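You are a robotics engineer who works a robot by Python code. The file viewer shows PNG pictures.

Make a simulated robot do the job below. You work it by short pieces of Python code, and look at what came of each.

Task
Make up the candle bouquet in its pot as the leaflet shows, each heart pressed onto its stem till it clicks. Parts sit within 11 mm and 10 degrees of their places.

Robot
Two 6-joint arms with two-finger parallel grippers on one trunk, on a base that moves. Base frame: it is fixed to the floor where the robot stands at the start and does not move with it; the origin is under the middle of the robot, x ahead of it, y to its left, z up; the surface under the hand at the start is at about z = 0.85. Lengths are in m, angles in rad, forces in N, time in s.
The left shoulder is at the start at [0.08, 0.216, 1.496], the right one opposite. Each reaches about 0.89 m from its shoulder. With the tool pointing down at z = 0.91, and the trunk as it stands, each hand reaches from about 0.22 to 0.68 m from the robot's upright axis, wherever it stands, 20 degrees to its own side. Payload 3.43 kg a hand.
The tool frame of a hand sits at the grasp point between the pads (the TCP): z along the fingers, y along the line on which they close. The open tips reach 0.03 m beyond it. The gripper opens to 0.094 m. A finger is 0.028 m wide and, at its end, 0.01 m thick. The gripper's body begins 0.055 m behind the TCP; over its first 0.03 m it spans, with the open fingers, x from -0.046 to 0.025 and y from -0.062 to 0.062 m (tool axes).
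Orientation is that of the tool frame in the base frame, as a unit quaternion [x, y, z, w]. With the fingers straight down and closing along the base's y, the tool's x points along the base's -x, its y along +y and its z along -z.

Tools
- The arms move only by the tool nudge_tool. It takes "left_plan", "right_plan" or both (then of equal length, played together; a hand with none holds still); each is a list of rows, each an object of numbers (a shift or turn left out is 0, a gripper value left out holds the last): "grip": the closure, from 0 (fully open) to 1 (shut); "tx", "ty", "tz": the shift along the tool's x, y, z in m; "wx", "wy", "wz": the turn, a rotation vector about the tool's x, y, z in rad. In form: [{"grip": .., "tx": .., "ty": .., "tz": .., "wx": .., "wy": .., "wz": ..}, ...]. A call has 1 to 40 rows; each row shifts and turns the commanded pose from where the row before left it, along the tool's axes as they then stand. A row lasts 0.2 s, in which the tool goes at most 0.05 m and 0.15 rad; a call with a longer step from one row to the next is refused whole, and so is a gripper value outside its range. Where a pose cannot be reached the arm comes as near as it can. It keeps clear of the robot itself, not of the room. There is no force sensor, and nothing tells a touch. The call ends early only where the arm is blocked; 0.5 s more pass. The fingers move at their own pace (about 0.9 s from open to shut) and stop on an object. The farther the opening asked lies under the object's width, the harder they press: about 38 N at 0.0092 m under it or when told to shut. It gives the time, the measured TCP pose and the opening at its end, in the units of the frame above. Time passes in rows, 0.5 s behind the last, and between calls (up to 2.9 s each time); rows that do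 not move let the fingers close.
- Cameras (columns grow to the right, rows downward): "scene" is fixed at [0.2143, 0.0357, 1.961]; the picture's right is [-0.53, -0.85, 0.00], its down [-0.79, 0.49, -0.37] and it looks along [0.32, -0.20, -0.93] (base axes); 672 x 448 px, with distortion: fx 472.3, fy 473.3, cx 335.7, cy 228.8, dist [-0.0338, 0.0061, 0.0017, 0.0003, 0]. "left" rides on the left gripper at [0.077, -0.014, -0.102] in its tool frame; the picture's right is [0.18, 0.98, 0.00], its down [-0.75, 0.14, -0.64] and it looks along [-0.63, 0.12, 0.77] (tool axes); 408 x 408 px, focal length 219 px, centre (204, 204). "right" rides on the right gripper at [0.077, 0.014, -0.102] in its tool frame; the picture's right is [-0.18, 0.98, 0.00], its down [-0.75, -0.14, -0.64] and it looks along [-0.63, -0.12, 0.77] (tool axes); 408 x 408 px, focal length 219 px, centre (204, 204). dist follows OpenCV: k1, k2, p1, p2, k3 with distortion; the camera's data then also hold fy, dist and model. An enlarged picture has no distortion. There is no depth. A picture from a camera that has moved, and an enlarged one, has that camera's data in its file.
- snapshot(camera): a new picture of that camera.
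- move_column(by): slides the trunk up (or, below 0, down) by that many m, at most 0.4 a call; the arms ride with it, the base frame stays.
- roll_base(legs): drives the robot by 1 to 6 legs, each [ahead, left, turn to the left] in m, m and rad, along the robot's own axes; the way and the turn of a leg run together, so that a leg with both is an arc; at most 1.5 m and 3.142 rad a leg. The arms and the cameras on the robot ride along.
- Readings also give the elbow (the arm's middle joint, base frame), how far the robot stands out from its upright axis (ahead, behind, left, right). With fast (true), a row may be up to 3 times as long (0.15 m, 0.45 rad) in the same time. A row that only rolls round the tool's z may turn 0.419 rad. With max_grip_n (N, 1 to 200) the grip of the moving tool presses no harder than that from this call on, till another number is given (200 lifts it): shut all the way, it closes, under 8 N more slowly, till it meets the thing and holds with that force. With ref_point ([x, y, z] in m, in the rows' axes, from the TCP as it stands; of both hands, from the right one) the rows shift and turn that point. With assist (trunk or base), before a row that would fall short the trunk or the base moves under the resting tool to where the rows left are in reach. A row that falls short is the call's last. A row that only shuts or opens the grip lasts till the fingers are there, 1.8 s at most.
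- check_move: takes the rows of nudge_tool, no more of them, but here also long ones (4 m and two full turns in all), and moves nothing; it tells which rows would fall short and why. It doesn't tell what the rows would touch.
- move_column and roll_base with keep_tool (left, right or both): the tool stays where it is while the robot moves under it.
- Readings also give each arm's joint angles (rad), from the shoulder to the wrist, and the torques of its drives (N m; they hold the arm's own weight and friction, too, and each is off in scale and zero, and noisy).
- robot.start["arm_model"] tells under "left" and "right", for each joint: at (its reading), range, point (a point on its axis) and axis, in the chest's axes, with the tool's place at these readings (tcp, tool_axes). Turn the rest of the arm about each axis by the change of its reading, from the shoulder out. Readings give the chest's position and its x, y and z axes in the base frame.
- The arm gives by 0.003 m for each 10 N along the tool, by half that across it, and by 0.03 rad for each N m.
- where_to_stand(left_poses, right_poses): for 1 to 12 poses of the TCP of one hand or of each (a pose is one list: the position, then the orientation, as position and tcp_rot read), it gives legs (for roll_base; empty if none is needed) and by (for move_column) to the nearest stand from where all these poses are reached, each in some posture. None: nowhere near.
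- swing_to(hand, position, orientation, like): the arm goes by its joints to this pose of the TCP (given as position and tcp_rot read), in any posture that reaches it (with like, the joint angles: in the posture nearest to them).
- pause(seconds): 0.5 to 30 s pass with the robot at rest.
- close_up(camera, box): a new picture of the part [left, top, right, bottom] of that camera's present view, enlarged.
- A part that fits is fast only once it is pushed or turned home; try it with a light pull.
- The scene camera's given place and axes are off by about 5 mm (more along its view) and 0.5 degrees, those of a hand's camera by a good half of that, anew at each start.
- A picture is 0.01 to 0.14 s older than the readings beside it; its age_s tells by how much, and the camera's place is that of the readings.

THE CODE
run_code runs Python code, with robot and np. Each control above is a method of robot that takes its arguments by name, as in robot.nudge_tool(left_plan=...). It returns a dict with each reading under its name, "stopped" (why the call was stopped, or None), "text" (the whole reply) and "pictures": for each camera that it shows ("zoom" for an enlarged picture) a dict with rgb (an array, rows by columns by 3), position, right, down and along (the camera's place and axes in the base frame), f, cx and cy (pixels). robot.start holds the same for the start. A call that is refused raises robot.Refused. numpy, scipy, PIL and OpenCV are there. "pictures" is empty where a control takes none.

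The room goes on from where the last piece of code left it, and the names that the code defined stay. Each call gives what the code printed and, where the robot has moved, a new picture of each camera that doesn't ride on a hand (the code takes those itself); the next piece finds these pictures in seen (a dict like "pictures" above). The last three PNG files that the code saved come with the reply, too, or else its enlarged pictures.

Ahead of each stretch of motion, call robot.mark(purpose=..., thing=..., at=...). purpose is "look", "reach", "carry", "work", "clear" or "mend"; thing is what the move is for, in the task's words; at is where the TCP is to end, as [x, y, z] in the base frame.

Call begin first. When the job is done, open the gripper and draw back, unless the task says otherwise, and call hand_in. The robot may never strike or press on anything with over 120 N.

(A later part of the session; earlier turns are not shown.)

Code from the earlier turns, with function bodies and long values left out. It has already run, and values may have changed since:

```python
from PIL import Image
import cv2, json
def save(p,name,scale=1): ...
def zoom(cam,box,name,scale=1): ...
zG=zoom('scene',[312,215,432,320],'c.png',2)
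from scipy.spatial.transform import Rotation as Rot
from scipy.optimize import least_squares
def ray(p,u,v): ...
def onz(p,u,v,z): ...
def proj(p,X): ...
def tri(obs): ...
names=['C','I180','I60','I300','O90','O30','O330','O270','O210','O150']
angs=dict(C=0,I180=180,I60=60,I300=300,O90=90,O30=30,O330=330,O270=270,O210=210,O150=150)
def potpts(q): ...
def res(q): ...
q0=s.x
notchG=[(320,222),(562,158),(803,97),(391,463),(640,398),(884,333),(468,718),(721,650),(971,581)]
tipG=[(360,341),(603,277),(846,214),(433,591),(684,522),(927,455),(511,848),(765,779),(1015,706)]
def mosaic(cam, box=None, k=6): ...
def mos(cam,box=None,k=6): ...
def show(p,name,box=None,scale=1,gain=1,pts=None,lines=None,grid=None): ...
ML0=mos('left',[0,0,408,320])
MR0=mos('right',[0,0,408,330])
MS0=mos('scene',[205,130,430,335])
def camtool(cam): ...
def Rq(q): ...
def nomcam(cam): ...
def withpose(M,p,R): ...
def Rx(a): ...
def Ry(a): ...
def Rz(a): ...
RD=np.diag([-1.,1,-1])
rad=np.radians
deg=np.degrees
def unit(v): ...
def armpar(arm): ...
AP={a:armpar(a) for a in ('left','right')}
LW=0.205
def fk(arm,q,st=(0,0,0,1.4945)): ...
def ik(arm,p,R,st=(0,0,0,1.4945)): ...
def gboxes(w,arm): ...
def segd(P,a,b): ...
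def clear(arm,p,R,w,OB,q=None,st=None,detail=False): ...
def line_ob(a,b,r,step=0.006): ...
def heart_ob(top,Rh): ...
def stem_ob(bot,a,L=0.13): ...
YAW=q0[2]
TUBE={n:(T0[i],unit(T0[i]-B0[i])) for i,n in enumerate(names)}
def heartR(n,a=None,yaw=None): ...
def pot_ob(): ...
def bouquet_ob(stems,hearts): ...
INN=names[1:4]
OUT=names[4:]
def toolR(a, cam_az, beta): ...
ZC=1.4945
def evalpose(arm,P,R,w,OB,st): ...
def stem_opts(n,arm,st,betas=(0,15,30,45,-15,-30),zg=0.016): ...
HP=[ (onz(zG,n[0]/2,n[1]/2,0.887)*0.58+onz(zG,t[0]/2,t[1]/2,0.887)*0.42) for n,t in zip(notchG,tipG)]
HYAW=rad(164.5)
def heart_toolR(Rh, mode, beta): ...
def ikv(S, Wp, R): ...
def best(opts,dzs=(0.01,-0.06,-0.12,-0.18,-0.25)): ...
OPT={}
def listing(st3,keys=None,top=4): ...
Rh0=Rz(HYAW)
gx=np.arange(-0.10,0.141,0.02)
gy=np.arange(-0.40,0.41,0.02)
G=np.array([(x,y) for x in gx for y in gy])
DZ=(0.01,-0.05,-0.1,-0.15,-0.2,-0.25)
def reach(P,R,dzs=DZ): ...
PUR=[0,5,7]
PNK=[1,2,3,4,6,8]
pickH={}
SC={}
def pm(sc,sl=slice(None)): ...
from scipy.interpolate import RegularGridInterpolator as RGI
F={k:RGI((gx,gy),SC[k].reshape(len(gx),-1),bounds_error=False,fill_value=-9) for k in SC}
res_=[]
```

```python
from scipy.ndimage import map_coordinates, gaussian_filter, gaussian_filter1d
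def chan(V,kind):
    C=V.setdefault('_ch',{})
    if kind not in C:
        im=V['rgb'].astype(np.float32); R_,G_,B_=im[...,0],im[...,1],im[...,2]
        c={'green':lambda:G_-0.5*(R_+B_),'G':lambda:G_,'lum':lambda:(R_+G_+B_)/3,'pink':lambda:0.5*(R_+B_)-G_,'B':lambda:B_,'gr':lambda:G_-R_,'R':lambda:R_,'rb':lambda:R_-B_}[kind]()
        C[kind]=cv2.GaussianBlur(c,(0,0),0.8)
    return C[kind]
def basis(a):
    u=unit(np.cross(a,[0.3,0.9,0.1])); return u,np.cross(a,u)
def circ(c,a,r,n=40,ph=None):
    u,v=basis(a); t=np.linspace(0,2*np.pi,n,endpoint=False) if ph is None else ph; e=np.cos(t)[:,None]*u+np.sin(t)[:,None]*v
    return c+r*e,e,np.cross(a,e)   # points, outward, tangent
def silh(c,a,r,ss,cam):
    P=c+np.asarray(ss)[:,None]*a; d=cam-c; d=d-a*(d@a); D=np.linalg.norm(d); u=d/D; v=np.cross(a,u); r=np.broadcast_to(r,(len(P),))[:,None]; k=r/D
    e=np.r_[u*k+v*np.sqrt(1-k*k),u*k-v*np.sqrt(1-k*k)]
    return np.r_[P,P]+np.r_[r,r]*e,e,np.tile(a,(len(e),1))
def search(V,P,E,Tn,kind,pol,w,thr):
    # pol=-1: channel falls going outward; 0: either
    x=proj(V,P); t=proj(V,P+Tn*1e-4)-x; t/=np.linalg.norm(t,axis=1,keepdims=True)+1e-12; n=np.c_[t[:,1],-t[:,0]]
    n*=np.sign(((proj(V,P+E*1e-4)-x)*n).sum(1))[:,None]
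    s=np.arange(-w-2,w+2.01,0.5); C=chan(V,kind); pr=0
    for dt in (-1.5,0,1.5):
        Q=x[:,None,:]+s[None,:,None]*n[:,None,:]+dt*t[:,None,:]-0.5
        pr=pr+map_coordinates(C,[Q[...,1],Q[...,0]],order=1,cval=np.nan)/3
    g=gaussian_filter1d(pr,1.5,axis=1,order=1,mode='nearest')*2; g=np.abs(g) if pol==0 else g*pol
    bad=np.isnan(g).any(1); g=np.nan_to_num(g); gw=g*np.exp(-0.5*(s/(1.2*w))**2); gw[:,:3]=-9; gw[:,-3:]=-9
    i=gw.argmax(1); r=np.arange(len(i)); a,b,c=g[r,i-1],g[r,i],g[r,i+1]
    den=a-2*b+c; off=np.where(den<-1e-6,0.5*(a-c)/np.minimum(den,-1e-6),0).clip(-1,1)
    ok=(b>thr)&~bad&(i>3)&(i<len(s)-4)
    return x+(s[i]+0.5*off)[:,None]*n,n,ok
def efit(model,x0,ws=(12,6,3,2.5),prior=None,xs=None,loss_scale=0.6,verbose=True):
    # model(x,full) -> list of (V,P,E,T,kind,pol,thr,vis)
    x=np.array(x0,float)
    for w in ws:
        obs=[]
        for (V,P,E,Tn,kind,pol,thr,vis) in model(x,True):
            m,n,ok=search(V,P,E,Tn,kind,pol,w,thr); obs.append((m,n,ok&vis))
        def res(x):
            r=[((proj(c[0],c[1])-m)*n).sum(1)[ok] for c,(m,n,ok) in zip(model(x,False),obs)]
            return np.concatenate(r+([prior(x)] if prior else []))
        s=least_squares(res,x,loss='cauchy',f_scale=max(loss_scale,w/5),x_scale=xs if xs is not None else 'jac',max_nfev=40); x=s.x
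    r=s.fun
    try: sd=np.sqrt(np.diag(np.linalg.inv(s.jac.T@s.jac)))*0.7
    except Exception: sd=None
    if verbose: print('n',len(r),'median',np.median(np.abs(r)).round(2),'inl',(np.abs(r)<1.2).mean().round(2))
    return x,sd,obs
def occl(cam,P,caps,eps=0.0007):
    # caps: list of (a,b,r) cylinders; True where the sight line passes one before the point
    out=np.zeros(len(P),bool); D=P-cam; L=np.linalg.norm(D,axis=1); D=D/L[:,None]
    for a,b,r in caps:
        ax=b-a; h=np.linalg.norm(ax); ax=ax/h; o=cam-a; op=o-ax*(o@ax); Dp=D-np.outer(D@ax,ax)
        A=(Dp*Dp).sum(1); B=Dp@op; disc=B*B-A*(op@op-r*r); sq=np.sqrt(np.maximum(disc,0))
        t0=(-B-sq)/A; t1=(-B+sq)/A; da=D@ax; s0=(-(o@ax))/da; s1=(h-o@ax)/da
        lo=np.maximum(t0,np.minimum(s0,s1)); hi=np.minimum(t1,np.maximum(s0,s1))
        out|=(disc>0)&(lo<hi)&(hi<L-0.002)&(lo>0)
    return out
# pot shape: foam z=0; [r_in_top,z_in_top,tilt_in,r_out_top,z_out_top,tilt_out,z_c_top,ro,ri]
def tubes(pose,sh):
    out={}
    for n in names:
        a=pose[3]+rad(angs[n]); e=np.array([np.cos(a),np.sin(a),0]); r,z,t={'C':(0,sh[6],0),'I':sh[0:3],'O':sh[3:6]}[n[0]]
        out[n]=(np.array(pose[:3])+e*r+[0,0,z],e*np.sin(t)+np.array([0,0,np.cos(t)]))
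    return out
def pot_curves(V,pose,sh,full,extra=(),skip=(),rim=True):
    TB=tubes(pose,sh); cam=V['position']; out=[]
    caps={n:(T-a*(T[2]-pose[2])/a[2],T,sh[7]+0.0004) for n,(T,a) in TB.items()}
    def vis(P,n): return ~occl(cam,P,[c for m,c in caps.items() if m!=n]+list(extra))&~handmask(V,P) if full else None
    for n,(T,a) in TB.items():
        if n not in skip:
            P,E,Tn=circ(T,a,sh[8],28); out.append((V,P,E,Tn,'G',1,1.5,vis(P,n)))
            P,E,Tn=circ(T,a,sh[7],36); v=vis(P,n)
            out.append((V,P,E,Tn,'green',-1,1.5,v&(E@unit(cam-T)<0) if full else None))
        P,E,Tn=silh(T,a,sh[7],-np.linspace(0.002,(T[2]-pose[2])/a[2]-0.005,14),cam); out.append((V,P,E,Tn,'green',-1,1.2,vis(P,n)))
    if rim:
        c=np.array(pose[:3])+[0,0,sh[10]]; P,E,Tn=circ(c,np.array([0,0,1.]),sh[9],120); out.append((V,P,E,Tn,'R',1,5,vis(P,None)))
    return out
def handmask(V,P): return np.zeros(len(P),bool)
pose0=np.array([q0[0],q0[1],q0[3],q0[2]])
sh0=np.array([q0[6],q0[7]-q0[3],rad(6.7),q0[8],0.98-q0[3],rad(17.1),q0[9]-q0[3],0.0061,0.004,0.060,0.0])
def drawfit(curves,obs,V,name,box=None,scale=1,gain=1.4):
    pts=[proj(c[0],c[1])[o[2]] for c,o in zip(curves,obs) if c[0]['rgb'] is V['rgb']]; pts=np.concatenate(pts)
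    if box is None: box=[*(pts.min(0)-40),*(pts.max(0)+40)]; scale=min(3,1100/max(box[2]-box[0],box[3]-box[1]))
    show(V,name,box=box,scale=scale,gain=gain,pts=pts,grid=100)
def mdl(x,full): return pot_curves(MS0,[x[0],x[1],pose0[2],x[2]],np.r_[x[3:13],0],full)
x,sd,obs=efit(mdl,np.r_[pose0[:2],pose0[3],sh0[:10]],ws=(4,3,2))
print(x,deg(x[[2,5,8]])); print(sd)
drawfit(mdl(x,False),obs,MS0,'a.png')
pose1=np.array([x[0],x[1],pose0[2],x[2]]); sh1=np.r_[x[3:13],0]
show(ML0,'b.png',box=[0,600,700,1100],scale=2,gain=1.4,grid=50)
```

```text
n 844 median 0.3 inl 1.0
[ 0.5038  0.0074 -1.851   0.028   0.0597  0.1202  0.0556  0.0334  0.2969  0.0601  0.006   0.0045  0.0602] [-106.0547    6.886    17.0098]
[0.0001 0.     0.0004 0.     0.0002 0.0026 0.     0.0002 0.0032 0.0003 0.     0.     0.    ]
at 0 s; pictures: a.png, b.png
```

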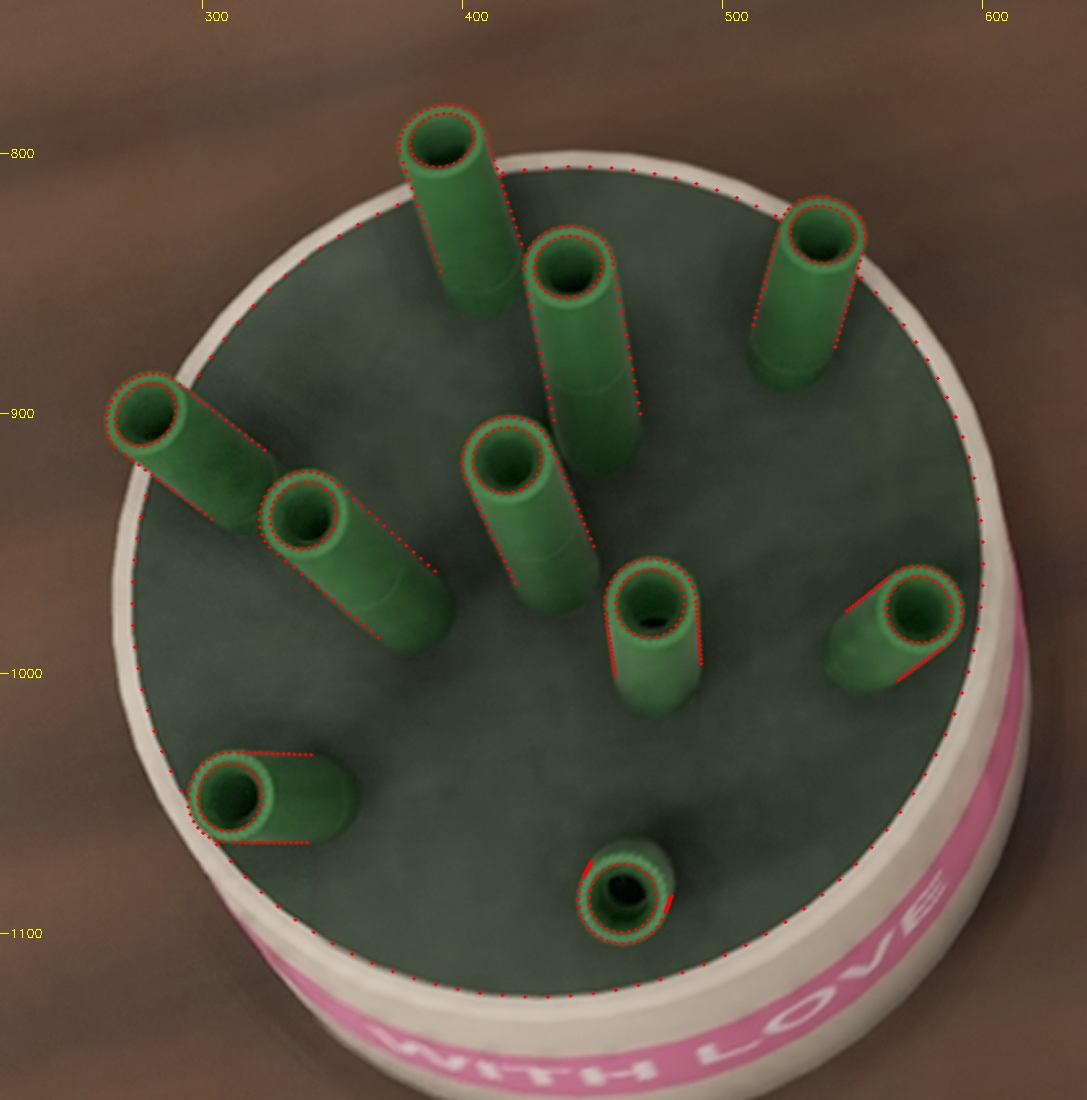

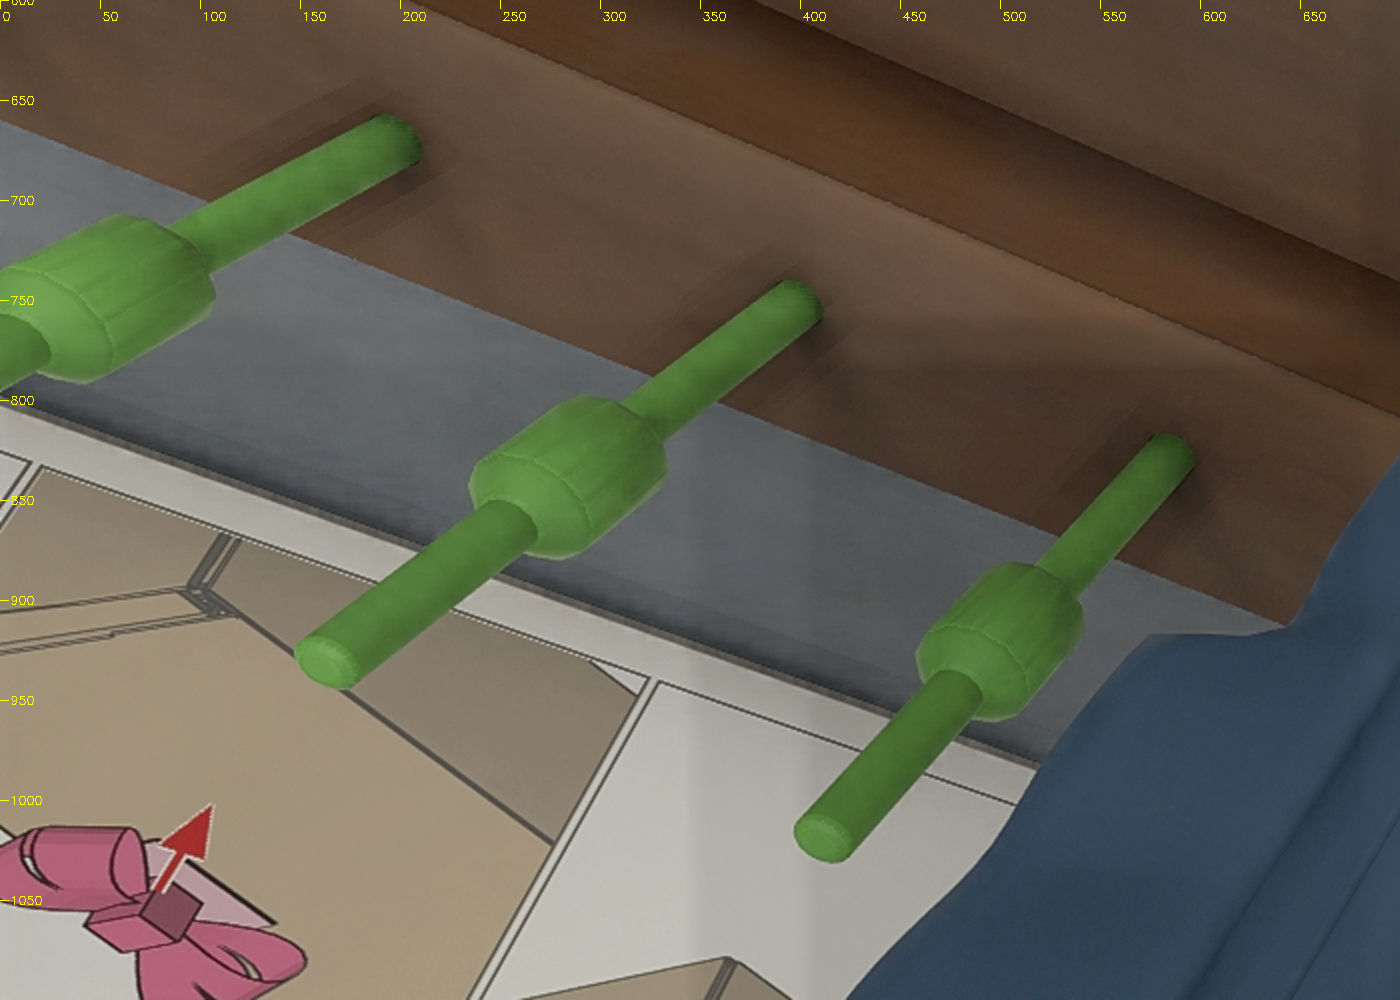

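```python
# stem shape, measured down from the top: [r, rb, bead ring top, bead ring bottom, cone height, length]
def stem_curves(V,top,a,ss,full,smax=None,caps=(),parts='tbl',bottom=False,kind='green',thr=1.5,mask=None):
    r,rb,s1,s2,hc,L=ss; cam=V['position']; out=[]; smax=L if smax is None else smax
    own=[(top-a*s2,top-a*s1,rb+0.0004)]
    def vis(P,o=()):
        if not full: return None
        v=~occl(cam,P,list(caps)+list(o))&~handmask(V,P)
        return v if mask is None else v&mask(P)
    if 't' in parts:
        P,E,Tn=silh(top,a,r,-np.linspace(0.002,s1-hc-0.008,12),cam); out.append((V,P,E,Tn,kind,-1,thr,vis(P)))
        P,E,Tn=circ(top-a*0.0003,a,r-0.0003,24); v=vis(P); out.append((V,P,E,Tn,kind,-1,thr,v&(E@unit(cam-top)<-0.4*np.linalg.norm(np.cross(a,unit(cam-top)))) if full else None))
    if 'b' in parts:
        P,E,Tn=silh(top,a,rb,-np.linspace(s1+0.001,s2-0.001,10),cam); out.append((V,P,E,Tn,kind,-1,thr,vis(P)))
        for s,sg in ((s1,-1),(s2,1)):
            c=top-a*s; P,E,Tn=circ(c,a,rb,48); v=vis(P)
            if full:
                d=unit(cam-c); dp=unit(d-a*(d@a)); cs=sg*(E@dp)*np.sign(d@a); el=abs(d@a)/np.linalg.norm(np.cross(d,a))
                v&=(cs>0.1)&(cs<0.80)&(cs<el*(rb-r)/hc*0.9)
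            out.append((V,P,E,Tn,kind,-1,thr,v))
    if 'l' in parts:
        P,E,Tn=silh(top,a,r,-np.linspace(s2+hc+0.002,smax-0.002,30),cam); out.append((V,P,E,Tn,kind,-1,thr,vis(P,own)))
    if bottom:
        c=top-a*smax; P,E,Tn=circ(c,a,r-(0.0004 if smax==L else 0),28); v=vis(P,own)
        out.append((V,P,E,Tn,kind,-1,thr,v&((E@unit(cam-c))*np.sign((cam-c)@a)>0.5*np.linalg.norm(np.cross(a,unit(cam-c)))) if full else None))
    return out
UP=np.array([0,0,1.])
b=onz(ML0,397.5,752.5,0.90); print(b)
for nm,(u,v) in dict(top=(163,931),r1=(266.5,853.5),r2=(305,823.5)).items():
    s=least_squares(lambda z:proj(ML0,b+UP*z[0])-[u,v],[0.05]); print(nm,s.x,s.fun)
bs=[onz(ML0,u,v,0.90) for u,v in [(585,829),(397.5,752.5),(194,671)]]; print(bs,np.linalg.norm(np.diff(bs,axis=0),axis=1))
def mdl(x,full):
    out=[]
    for i in range(3): out+=stem_curves(ML0,np.r_[x[2*i:2*i+2],0.90+x[6]],unit([x[11],x[12],1]),[x[7],x[8],x[9],x[10],0.004,0.13],full,smax=x[6],bottom=True)
    return out
x,sd,obs=efit(mdl,np.r_[np.array(bs)[:,:2].ravel(),0.089,0.003,0.007,0.033,0.049,0,0],ws=(8,4,3,2))
print(x*1000);print(sd*1000); drawfit(mdl(x,False),obs,ML0,'a.png',[0,600,700,1100],2)
def mdl(x,full):
    out=[]
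    for i in range(9): out+=stem_curves(MS0,np.r_[x[0]+i*x[2],x[1]+i*x[3],0.90+x[4]],unit([x[9],x[10],1]),[x[5],x[6],x[7],x[8],0.004,0.13],full,smax=x[4],bottom=True)
    return out
xs_,sd,obs=efit(mdl,[0.7235,0.0273,-0.0123,-0.0425,0.089,0.003,0.007,0.033,0.049,0.03,-0.02],ws=(6,4,3,2))
print(xs_*1000);print(sd*1000); drawfit(mdl(xs_,False),obs,MS0,'b.png',[50,220,1050,600],1.6)
```

```text
[ 0.6913 -0.0562  0.9   ]
top [0.0913] [-0.8761 -1.1634]
r1 [0.0568] [-1.0861 -1.4423]
r2 [0.0417] [-0.6013 -0.7985]
[array([ 0.703, -0.014,  0.9  ]), array([ 0.6913, -0.0562,  0.9   ]), array([ 0.6799, -0.0986,  0.9   ])] [0.0437 0.0439]
code15:16: RuntimeWarning: invalid value encountered in sqrt
  e=np.r_[u*k+v*np.sqrt(1-k*k),u*k-v*np.sqrt(1-k*k)]
n 120 median 0.47 inl 0.92
[ 7.0244e+02 -1.3524e+01  6.9096e+02 -5.5368e+01  6.7943e+02 -9.7421e+01  9.1386e+01  2.6599e+00  5.5530e+00  3.3352e+01 -4.0077e+09 -1.4915e+00  2.1681e+00]
Traceback (most recent call last):
  File "code16", line 36, in <module>
    print(x*1000);print(sd*1000); drawfit(mdl(x,False),obs,ML0,'a.png',[0,600,700,1100],2)
                        ~~^~~~~
TypeError: unsupported operand type(s) for *: 'NoneType' and 'int'
at 0 s; pictures: none, as the robot has not moved
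```

```python
def mdl(x,full):
    out=[]
    for i in range(3): out+=stem_curves(ML0,np.r_[x[2*i:2*i+2],0.90+x[6]],unit([x[11],x[12],1]),[x[7],x[8],x[9],x[10],0.003,0.13],full,smax=x[6],bottom=True)
    return out
x0=np.r_[0.7025,-0.0137,0.691,-0.0558,0.6795,-0.098,0.0913,0.0027,0.006,0.0345,0.0495,0,0]
x,sd,obs=efit(mdl,x0,ws=(6,4,3,2),prior=lambda x:(x-x0)*100,xs=np.r_[np.full(11,1e-3),0.01,0.01])
print(x*1000);print(sd*1000); drawfit(mdl(x,False),obs,ML0,'a.png',[0,600,700,1100],2)
def mdl(x,full):
    out=[]
    for i in range(9): out+=stem_curves(MS0,np.r_[x[0]+i*x[2],x[1]+i*x[3],0.90+x[4]],unit([x[9],x[10],1]),[x[5],x[6],x[7],x[8],0.003,0.13],full,smax=x[4],bottom=True)
    return out
x0=np.array([0.7225,0.0273,-0.0123,-0.0425,0.0913,0.0027,0.006,0.0345,0.0495,0.02,-0.01])
xs_,sd,obs=efit(mdl,x0,ws=(6,4,3,2),prior=lambda x:(x-x0)*50,xs=np.r_[np.full(9,1e-3),0.01,0.01])
print(xs_*1000);print(sd*1000); drawfit(mdl(xs_,False),obs,MS0,'b.png',[50,220,1050,600],1.6)
```

```text
n 409 median 0.14 inl 1.0
[703.0247 -13.9248 691.5021 -55.8215 680.0069 -97.6674  92.241    2.6778   5.7436  34.7361  49.9217   5.9135  -0.8039]
[0.1944 0.1827 0.1895 0.2069 0.1822 0.2149 0.2717 0.0101 0.0208 0.1295 0.1516 2.0984 2.1714]
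n 1239 median 0.12 inl 1.0
[721.7996  27.4416 -12.2528 -42.4578  93.3868   2.6578   5.7475  35.4653  50.543    5.2447  -9.893 ]
[0.1547 0.0394 0.0089 0.0082 0.3064 0.0119 0.0216 0.1932 0.222  1.5115 0.6739]
at 0 s; pictures: a.png, b.png
```

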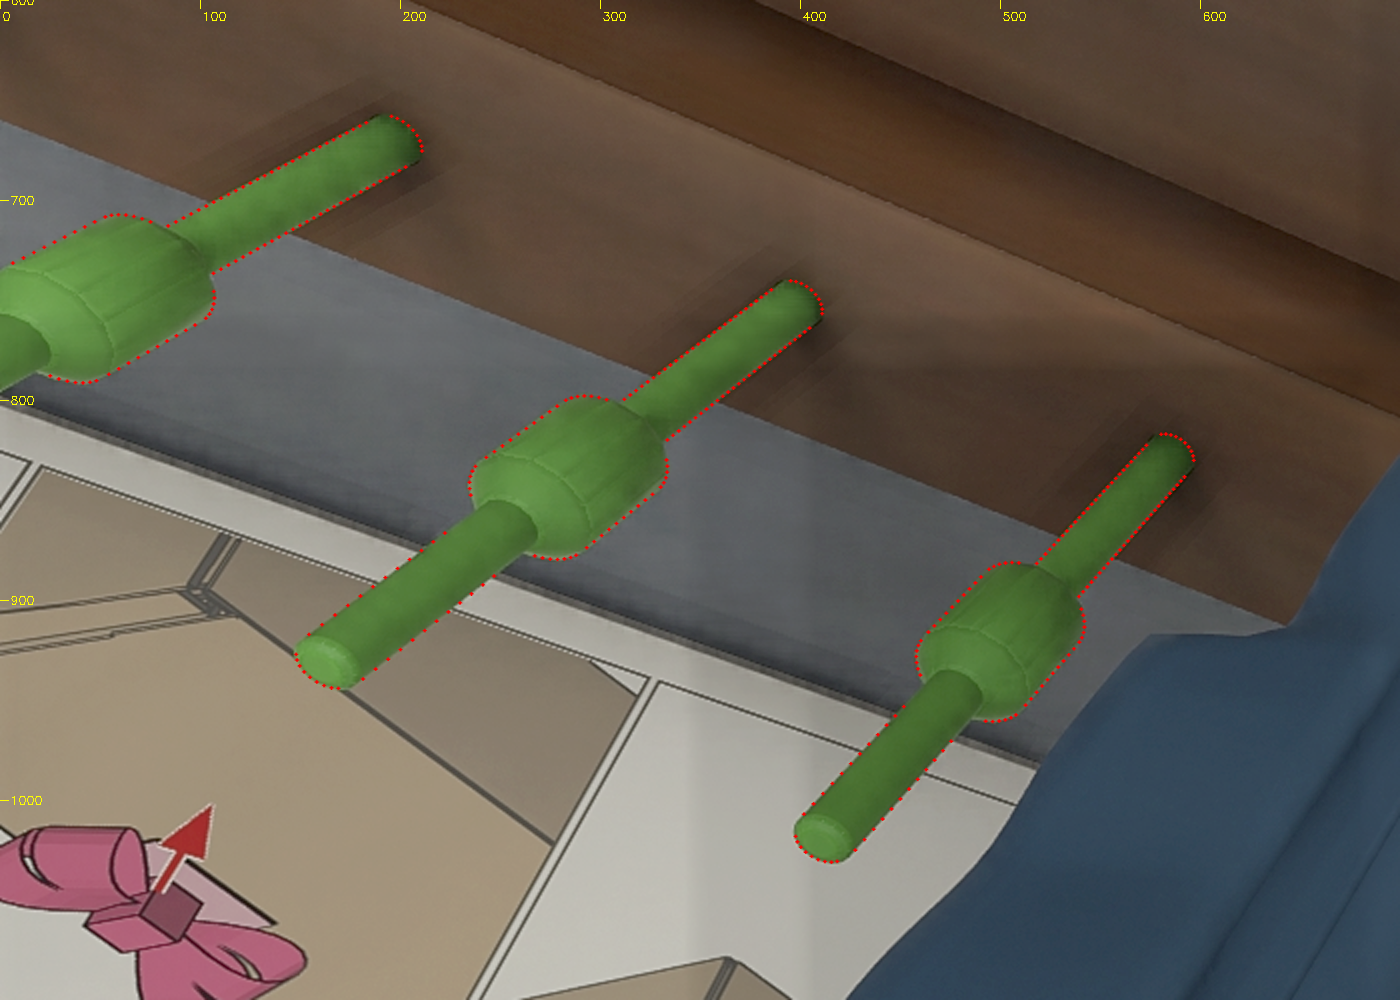

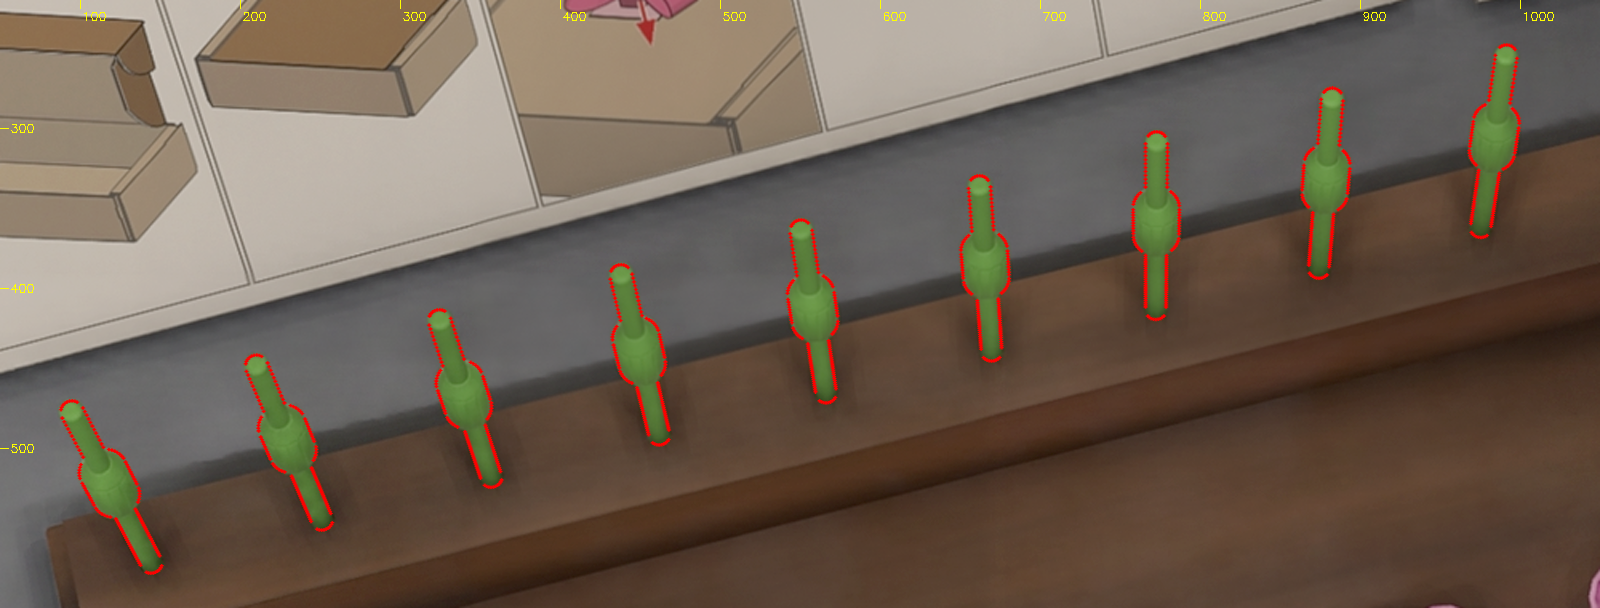

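```python
TUBE=tubes(pose1,sh1); YAW=pose1[3]
def stem_ob(bot,a,L=0.13):
    return np.r_[line_ob(bot,bot+a*L,0.0027),line_ob(bot+a*(L-0.05),bot+a*(L-0.035),0.006)]
ZG=0.020
for n in INN+OUT:
    T,a=TUBE[n]; OB=bouquet_ob([m for m in (INN if n in INN else INN+OUT) if m!=n],[] if n in INN else INN); o=[]
    for b in (-45,-35,-25,-15,0,15,25,35,45):
        for az in range(-180,180,10):
            R=toolR(a,rad(az),rad(b)); p=T+a*0.0575-R[:,2]*ZG; P=[p,p+a*0.042]
            cl=min(clear('left',x,R,0.022,OB) for x in P+[p+a*0.021])
            if cl>0.004: o.append(dict(b=b,az=az,R=R,P=P,cl=cl))
    OPT['s'+n]=o
gx=np.arange(-0.04,0.181,0.02); gy=np.arange(-0.40,0.41,0.02)
G=np.array([(x,y) for x in gx for y in gy])
STEM=np.array([[0.7215-0.0122*i,0.028-0.0423*i,0.99] for i in range(9)])
pickS={}
for b in (0,15,25,35,45):
    pickS[b]=np.array([np.maximum.reduce([reach([s-UP*0.0425-toolR(UP,rad(az),rad(b))[:,2]*ZG+UP*d for d in (0,0.05)],toolR(UP,rad(az),rad(b)),DZ[:4]) for az in (140,164,190)]) for s in STEM])
for mode in (90,-90,0,180):
    for b in (-35,-25,-15,0,15,25,35):
        R=heart_toolR(Rz(HYAW),mode,rad(b))
        pickH[mode,b]=np.array([reach([h-[0,0,0.009]-R[:,2]*0.018+[0,0,d] for d in (0,0.05)],R,DZ[:4]) for h in HP])
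SC={}
for k,opts in OPT.items():
    sc=np.full(len(G),-9.)
    for o in opts:
        if k[0]=='h' and o['az'] in (0,180): continue
        m=reach(o['P'],o['R'],DZ[:3])
        if k[0]=='h': m=np.minimum(m,np.sort(pickH[o['az'],o['b']][PUR if k[1]=='I' else PNK],0)[-2])
        else: m=np.minimum(m,np.sort(pickS[abs(o['b'])],0)[-4])
        sc=np.maximum(sc,np.minimum(m/0.12,o['cl']/0.008))
    SC[k]=sc
for pre in ('sI','sO'):
    print(pre); pm(np.minimum.reduce([SC[k] for k in SC if k[:2]==pre]),slice(10,38))
F={k:RGI((gx,gy),SC[k].reshape(len(gx),-1),bounds_error=False,fill_value=-9) for k in SC}
res_=[]
for x in np.arange(-0.10,0.05,0.02):
  for y in np.arange(-0.18,0.1,0.02):
    for h in np.arange(-0.4,0.31,0.1):
        S=[(np.array([x,y,0])+Rz(h)@AP[a]['S'])[:2] for a in ('left','right')]
        v={k:F[k](S) for k in F}
        res_.append((min(min(v[k].max() for k in v),0.87)+0.3*min(v[k][0 if k[0]=='s' else 1] for k in v),min(v[k].max() for k in v),min(v[k][0] for k in v if k[0]=='s'),min(v[k][1] for k in v if k[0]=='h'),x,y,h))
res_.sort(reverse=True); print(np.array(res_[:15]))
```

```text
sI
     -20 -18 -16 -14 -12 -10  -8  -6  -4  -2   0   2   4   6   8  10  12  14  16  18  20  22  24  26  28  30  32  34
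  -4  28  30  31  31  31  31  30  29  28  27  26  23  23  20  19  17  15  14  11   9   5   0  -9  -9  -9  -9  -9  -9
  -2  30  32  32  32  32  32  31  29  28  28  28  28  28  26  25  23  22  20  18  16  14  10   5  -1  -9  -9  -9  -9
   0  31  32  32  32  32  31  29  28  28  28  28  27  25  24  24  24  24  24  24  22  20  17  13   9   5  -2  -9  -9
   2  28  29  30  30  31  29  28  28  28  28  26  24  24  24  24  24  24  24  23  23  22  22  19  16  13   9   4  -5
   4  28  28  28  28  29  28  28  28  28  26  24  24  24  24  24  23  22  21  20  20  19  19  19  19  19  16  12   7
   6  28  28  28  28  28  28  28  28  26  24  24  24  24  24  22  21  19  18  17  17  17  17  17  17  17  18  17  15
   8  27  28  28  28  28  28  28  27  24  24  24  24  23  21  20  18  17  17  17  17  17  17  17  17  17  17  17  17
  10  24  25  26  27  28  28  28  25  24  24  24  23  21  19  17  17  17  17  17  17  17  17  16  16  16  17  17  17
  12  23  23  24  25  27  26  26  24  24  24  24  22  19  17  17  17  17  17  17  16  15  14  14  13  14  16  17  15
  14  23  23  23  23  24  24  23  23  22  23  23  20  17  17  17  17  17  15  14  13  13  13  13  13  13  14  15  17
  16  23  23  23  22  23  22  20  20  21  19  20  18  17  17  17  17  15  13  13  13  13  13  13  13  13  13  14  15
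  18  21  22  23  21  21  18  18  17  18  16  17  16  17  17  17  14  13  13  13  13  13  13  13  13  13  13  13  13
sO
     -20 -18 -16 -14 -12 -10  -8  -6  -4  -2   0   2   4   6   8  10  12  14  16  18  20  22  24  26  28  30  32  34
  -4  -9  -9  -9  -9  -9  -9  -9  -9  -9  -9  -9  -9  -9  -9  -9  -9  -9  -9  -9  -9  -9  -9  -9  -9  -9  -9  -9  -9
  -2  -9  -9  -9  -1   2   0  -2  -7  -9  -9  -9  -9  -9  -9  -9  -9  -9  -9  -9  -9  -9  -9  -9  -9  -9  -9  -9  -9
   0  -9  -9   3   6   6   5   4   3   2   2  -1  -2   0   1   1   2   1   1  -1  -3  -7  -9  -9  -9  -9  -9  -9  -9
   2   0   5   5   6   6   6   6   6   5   3   0   1   1   2   3   4   5   5   4   5   7   7   6   4   0  -5  -9  -9
   4   4   2   6   8   6   6   5   2   1   1   1   0   0   2   2   2   2   4   6   7   7   7   7   7   7   7   6   2
   6   4   7   4   6   6   6   7   7   6   5   4   2   4   5   6   7   7   7   7   7   7   7   7   7   7   7   7   7
   8   4   3   6   6   6   6   5   3   2   1   0  -1  -1   0   1   2   4   6   7   7   7   8   7   7   8   7   7   7
  10   2   6   4   4   3   4   2   0  -2  -3  -4  -5  -6  -5  -3  -2   0   2   5   7   7   7   9   9   8   7  10   9
  12   3   1   0   0   0   0  -1  -3  -5  -6  -8  -9  -9  -8  -7  -5  -3   0   2   4   7   7   7   7  11  12   9   9
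  14  -1  -3  -3  -3  -3  -3  -3  -6  -7  -9  -9  -9  -9  -9  -9  -7  -5  -3   0   2   5   7   7   7   8  10  13  13
  16  -5  -6  -7  -7  -6  -6  -6  -8  -9  -9  -9  -9  -9  -9  -9  -9  -7  -5  -2   0   3   5   7   7   7   8  10  13
  18  -9  -9  -9  -9  -9  -9  -8  -9  -9  -9  -9  -9  -9  -9  -9  -9  -9  -7  -4  -1   1   4   7   7   7   7   9  11
[[ 1.0805  0.938   0.7016  0.986  -0.06   -0.02   -0.1   ]
 [ 1.0797  0.9626  0.699   0.7503 -0.04   -0.04   -0.1   ]
 [ 1.0792  0.9829  0.6996  0.6972 -0.04   -0.06   -0.1   ]
 [ 1.0769  1.0115  0.6936  0.6895 -0.04   -0.08   -0.1   ]
 [ 1.076   0.9145  0.6866  0.8112 -0.04   -0.1    -0.1   ]
 [ 1.0696  0.859   0.702   0.8905 -0.04   -0.     -0.2   ]
 [ 1.0563  0.92    0.6211  0.9915 -0.06   -0.04   -0.1   ]
 [ 1.0418  0.8319  0.6998  1.0391 -0.04   -0.02   -0.2   ]
 [ 1.0355  0.825   0.7018  0.825  -0.06   -0.     -0.1   ]
 [ 1.0244  0.8327  0.639   0.8015 -0.02   -0.02   -0.2   ]
 [ 1.0187  0.9837  0.4957  0.7245 -0.06   -0.1    -0.    ]
 [ 1.0162  0.8083  0.693   0.7566 -0.04   -0.02   -0.1   ]
 [ 1.0134  1.0269  0.478   0.6514 -0.06   -0.08   -0.    ]
 [ 1.0077  1.0833  0.5441  0.459  -0.02   -0.14   -0.    ]
 [ 1.0043  0.8793  0.4477  0.9153 -0.06   -0.06   -0.1   ]]
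at 0 s; pictures: none, as the robot has not moved
```

```python
ST=(-0.055,-0.02,-0.13)
def listing(st3,keys=None,top=5,arms=('left','right')):
    for k in keys or OPT:
        for arm in arms:
            L=[]
            for o in OPT[k]:
                if k[0]=='s' and o['b']<0 and k[1]=='I': continue
                bm=(-9,0)
                for dz in (0.0,-0.05,-0.1,-0.15):
                    m=min(ik(arm,p,o['R'],(*st3,ZC+dz))[1] for p in o['P'])
                    if min(m,0.15)>min(bm[0],0.15): bm=(m,dz)
                L.append((min(bm[0]/0.12,o['cl']/0.01,1.5)-abs(o['b'])/100+bm[1]-0.2*(o['b']<0),'az%d b%d m%.2f dz%.2f c%d'%(o['az'],o['b'],bm[0],bm[1],o['cl']*1000)))
            L.sort(reverse=True); print(k,round(deg(YAW)+angs[k[1:]]),arm,'|'.join(x[1] for x in L[:top] if x[0]>0))
listing(ST)
for arm in ('left','right'):
    for b in (0,15,25,35):
        row=[]
        for s in STEM:
            best=(-9,)
            for az in range(90,271,15):
                R=toolR(UP,rad(az),rad(b)); p=s-UP*0.0425-R[:,2]*ZG
                for dz in (0,-0.05,-0.1,-0.15,-0.2):
                    if min(ik(arm,x,R,(*ST,ZC+dz))[1] for x in (p,p+UP*0.05))>0.1: best=max(best,(dz,az)); break
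            row.append(str(best))
        print(arm,b,' '.join(row))
```

```text
sI180 74 left az170 b25 m0.23 dz0.00 c22|az160 b25 m0.24 dz0.00 c23|az150 b25 m0.23 dz0.00 c26|az140 b25 m0.21 dz0.00 c28|az130 b25 m0.18 dz0.00 c31
sI180 74 right az-180 b15 m0.18 dz0.00 c25|az-170 b15 m0.19 dz0.00 c27|az-160 b15 m0.19 dz0.00 c30|az-150 b15 m0.19 dz0.00 c27|az-140 b15 m0.19 dz0.00 c25
hI180 74 left az180 b25 m0.12 dz0.00 c6|az180 b35 m0.32 dz0.00 c5
hI180 74 right az-90 b25 m0.14 dz0.00 c16|az-90 b35 m0.24 dz0.00 c12|az90 b-25 m0.14 dz0.00 c16|az90 b-35 m0.24 dz0.00 c12|az180 b15 m0.08 dz0.00 c5
sI60 -46 left az160 b25 m0.17 dz0.00 c22|az150 b25 m0.16 dz0.00 c20|az170 b25 m0.16 dz0.00 c23|az-140 b45 m0.19 dz0.00 c19|az-150 b35 m0.16 dz0.00 c15
sI60 -46 right az-170 b15 m0.18 dz0.00 c30|az-160 b15 m0.19 dz0.00 c27|az-150 b15 m0.19 dz0.00 c25|az-140 b15 m0.18 dz0.00 c24|az-130 b15 m0.18 dz0.00 c25
hI60 -46 left az-90 b35 m0.20 dz0.00 c12|az90 b-35 m0.20 dz0.00 c12|az-90 b25 m0.05 dz0.00 c16
hI60 -46 right az-90 b35 m0.12 dz0.00 c12|az90 b-35 m0.12 dz0.00 c12|az0 b15 m0.09 dz0.00 c5|az-90 b25 m0.06 dz0.00 c16|az180 b-15 m0.09 dz0.00 c5
sI300 194 left az170 b25 m0.30 dz0.00 c27|az160 b25 m0.32 dz0.00 c28|az150 b25 m0.31 dz0.00 c30|az140 b25 m0.30 dz0.00 c31|az130 b25 m0.26 dz0.00 c29
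sI300 194 right az170 b15 m0.18 dz0.00 c26|az-180 b15 m0.20 dz0.00 c27|az-170 b15 m0.22 dz0.00 c29|az-160 b15 m0.22 dz0.00 c28|az-150 b15 m0.22 dz0.00 c27
hI300 194 left az90 b35 m0.26 dz0.00 c18|az-90 b-35 m0.26 dz0.00 c18|az90 b25 m0.10 dz0.00 c18|az-90 b-25 m0.10 dz0.00 c18
hI300 194 right az90 b25 m0.28 dz0.00 c18|az90 b35 m0.48 dz0.00 c18|az90 b15 m0.11 dz0.00 c18|az-90 b-35 m0.11 dz0.00 c18|az-90 b-15 m0.08 dz0.00 c18
sO90 -16 left az170 b0 m0.10 dz0.00 c11|az-180 b0 m0.10 dz0.00 c12|az-170 b0 m0.10 dz0.00 c12|az-160 b0 m0.10 dz0.00 c10|az160 b0 m0.10 dz0.00 c7
sO90 -16 right az-80 b45 m0.14 dz-0.15 c8|az100 b-35 m0.11 dz-0.15 c8|az90 b-45 m0.24 dz-0.05 c8|az100 b-45 m0.14 dz-0.15 c8
hO90 -16 left az-90 b25 m0.12 dz0.00 c7|az-90 b0 m0.05 dz0.00 c18|az-90 b15 m0.04 dz0.00 c13
hO90 -16 right az-90 b15 m0.29 dz0.00 c13|az90 b-15 m0.29 dz0.00 c13|az-90 b25 m0.29 dz0.00 c7|az90 b-25 m0.29 dz0.00 c7
sO30 -76 left az-150 b35 m0.21 dz0.00 c14|az-160 b35 m0.25 dz0.00 c14|az-140 b45 m0.22 dz0.00 c17|az-140 b35 m0.16 dz0.00 c18|az-130 b45 m0.16 dz0.00 c19
sO30 -76 right az-90 b15 m0.18 dz0.00 c21|az-110 b15 m0.23 dz0.00 c17|az-100 b15 m0.21 dz0.00 c20|az-90 b25 m0.24 dz0.00 c28|az-80 b25 m0.19 dz0.00 c26
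hO30 -76 left az0 b35 m0.20 dz0.00 c4|az-90 b35 m0.11 dz0.00 c4|az0 b25 m0.09 dz0.00 c2
hO30 -76 right az90 b35 m0.12 dz0.00 c22|az90 b25 m0.09 dz0.00 c22|az-90 b-35 m0.12 dz0.00 c22|az90 b15 m0.06 dz0.00 c22|az-90 b-25 m0.09 dz0.00 c22
sO330 224 left az-150 b25 m0.19 dz0.00 c18|az-160 b25 m0.24 dz0.00 c14|az-160 b35 m0.35 dz0.00 c17|az-150 b35 m0.27 dz0.00 c20|az-140 b35 m0.18 dz0.00 c22
sO330 224 right az-120 b15 m0.38 dz0.00 c14|az-110 b15 m0.35 dz0.00 c14|az-90 b25 m0.33 dz0.00 c21|az-80 b25 m0.26 dz0.00 c18|az-150 b25 m0.54 dz0.00 c18
hO330 224 left az90 b35 m0.07 dz0.00 c18|az-90 b-35 m0.07 dz0.00 c18
hO330 224 right az90 b15 m0.31 dz0.00 c18|az90 b25 m0.46 dz0.00 c17|az-90 b-15 m0.25 dz0.00 c18|az90 b35 m0.45 dz0.00 c18|az-90 b-25 m0.30 dz0.00 c17
sO270 164 left az160 b15 m0.32 dz0.00 c19|az150 b15 m0.32 dz0.00 c21|az140 b15 m0.32 dz0.00 c20|az130 b15 m0.33 dz0.00 c17|az170 b25 m0.30 dz0.00 c23
sO270 164 right az160 b15 m0.28 dz0.00 c19|az150 b15 m0.24 dz0.00 c21|az140 b15 m0.21 dz0.00 c20|az130 b15 m0.17 dz0.00 c17|az170 b25 m0.44 dz0.00 c23
hO270 164 left az90 b15 m0.22 dz0.00 c22|az90 b25 m0.19 dz0.00 c22|az90 b35 m0.19 dz0.00 c22|az0 b35 m0.06 dz0.00 c4|az-90 b-35 m0.07 dz0.00 c22
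hO270 164 right az90 b15 m0.19 dz0.00 c22|az90 b25 m0.31 dz0.00 c22|az-90 b-15 m0.19 dz0.00 c22|az90 b35 m0.43 dz0.00 c22|az-90 b-25 m0.31 dz0.00 c22
sO210 104 left az120 b15 m0.17 dz0.00 c14|az130 b15 m0.20 dz0.00 c14|az160 b25 m0.46 dz0.00 c18|az150 b25 m0.44 dz0.00 c21|az140 b25 m0.40 dz0.00 c24
sO210 104 right az120 b15 m0.23 dz0.00 c14|az130 b15 m0.22 dz0.00 c14|az160 b25 m0.31 dz0.00 c18|az150 b25 m0.28 dz0.00 c21|az140 b25 m0.26 dz0.00 c24
hO210 104 left az90 b35 m0.18 dz0.00 c18|az-90 b-35 m0.18 dz0.00 c18|az90 b25 m0.10 dz0.00 c17|az-90 b-25 m0.10 dz0.00 c17
hO210 104 right az90 b15 m0.16 dz0.00 c18|az-90 b-15 m0.16 dz0.00 c18|az90 b0 m0.09 dz0.00 c18|az-90 b0 m0.09 dz0.00 c18|az-90 b15 m0.09 dz0.00 c13
sO150 44 left az90 b45 m0.17 dz0.00 c19|az100 b45 m0.24 dz0.00 c13|az-80 b-45 m0.24 dz0.00 c16|az-70 b-45 m0.32 dz0.00 c14|az-80 b-35 m0.17 dz0.00 c13
sO150 44 right 
hO150 44 left az-90 b35 m0.06 dz0.00 c4
hO150 44 right az-90 b15 m0.28 dz-0.05 c18|az-90 b25 m0.36 dz0.00 c11|az90 b-25 m0.13 dz0.00 c11|az90 b-15 m0.12 dz-0.10 c18|az-90 b35 m0.42 dz0.00 c4
left 0 (-9,) (-9,) (-9,) (-9,) (-9,) (-9,) (-9,) (-9,) (-9,)
left 15 (-0.1, 195) (-0.1, 195) (-0.1, 195) (-0.1, 180) (-0.1, 150) (-0.15, 165) (-0.2, 165) (-9,) (-9,)
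left 25 (-0.05, 195) (-0.05, 195) (-0.05, 195) (-0.05, 180) (-0.05, 165) (-0.05, 150) (-0.1, 165) (-0.15, 165) (-0.2, 150)
left 35 (0, 195) (0, 180) (0, 180) (0, 180) (0, 165) (-0.05, 180) (-0.05, 165) (-0.1, 165) (-0.1, 150)
right 0 (-9,) (-9,) (-9,) (-9,) (-9,) (-0.2, 270) (-0.15, 270) (-0.1, 270) (-0.1, 270)
right 15 (-9,) (-9,) (-0.2, 210) (-0.15, 225) (-0.1, 225) (-0.05, 210) (0, 195) (0, 210) (0, 225)
right 25 (-9,) (-0.15, 195) (-0.1, 210) (-0.05, 210) (-0.05, 225) (0, 210) (0, 225) (0, 225) (0, 225)
right 35 (-0.15, 210) (-0.1, 210) (-0.05, 210) (0, 195) (0, 210) (0, 225) (0, 225) (0, 225) (0, 225)
at 0 s; pictures: none, as the robot has not moved
```

```python
def sheet(items,name,sz=120,scale=3,gain=1.8,cols=4,marks=None):
    tiles=[]
    for i,(V,c) in enumerate(items):
        x0,y0=int(c[0]-sz/2),int(c[1]-sz/2)
        im=cv2.copyMakeBorder(V['rgb'],sz,sz,sz,sz,0)[y0+sz:y0+2*sz,x0+sz:x0+2*sz]
        im=cv2.resize(im,None,fx=scale,fy=scale,interpolation=cv2.INTER_CUBIC); im=np.ascontiguousarray((255*(im/255.)**(1/gain)).astype(np.uint8))
        for x in range(-(-x0//20)*20,x0+sz,20): cv2.line(im,((x-x0)*scale,0),((x-x0)*scale,6),(255,255,0)); cv2.putText(im,str(x),((x-x0)*scale+1,16),0,0.33,(255,255,0),1)
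        for y in range(-(-y0//20)*20,y0+sz,20): cv2.line(im,(0,(y-y0)*scale),(6,(y-y0)*scale),(255,255,0)); cv2.putText(im,str(y),(8,(y-y0)*scale+3),0,0.33,(255,255,0),1)
        cv2.drawMarker(im,(int((c[0]-x0)*scale),int((c[1]-y0)*scale)),(255,0,0),cv2.MARKER_CROSS,9,1)
        tiles.append(im)
    while len(tiles)%cols: tiles.append(tiles[0]*0)
    Image.fromarray(np.vstack([np.hstack(tiles[i:i+cols]) for i in range(0,len(tiles),cols)])).save(name)
FR=dict(t1=[(772,985),(1663,827)],t2=[(862,1178),(1656,1055)],b1=[(681,1688),(1605,1590)],b2=[(345,1722),(2035,1545)],rib=[(742,1143),(1708,985)],rib2=[(828,1308),(1697,1190)])
FL=dict(t1=[(816,812),(1668,957)],t2=[(820,1030),(1583,1146)],b1=[(898,1483),(1734,1577)],b2=[(515,1439),(2045,1612)],rib=[(775,958),(1697,1110)],rib2=[(785,1145),(1615,1272)])
sheet([(MR0,c) for v in FR.values() for c in v],'a.png',sz=130)
sheet([(ML0,c) for v in FL.values() for c in v],'b.png',sz=130)
```

```text
at 0 s; pictures: a.png, b.png
```

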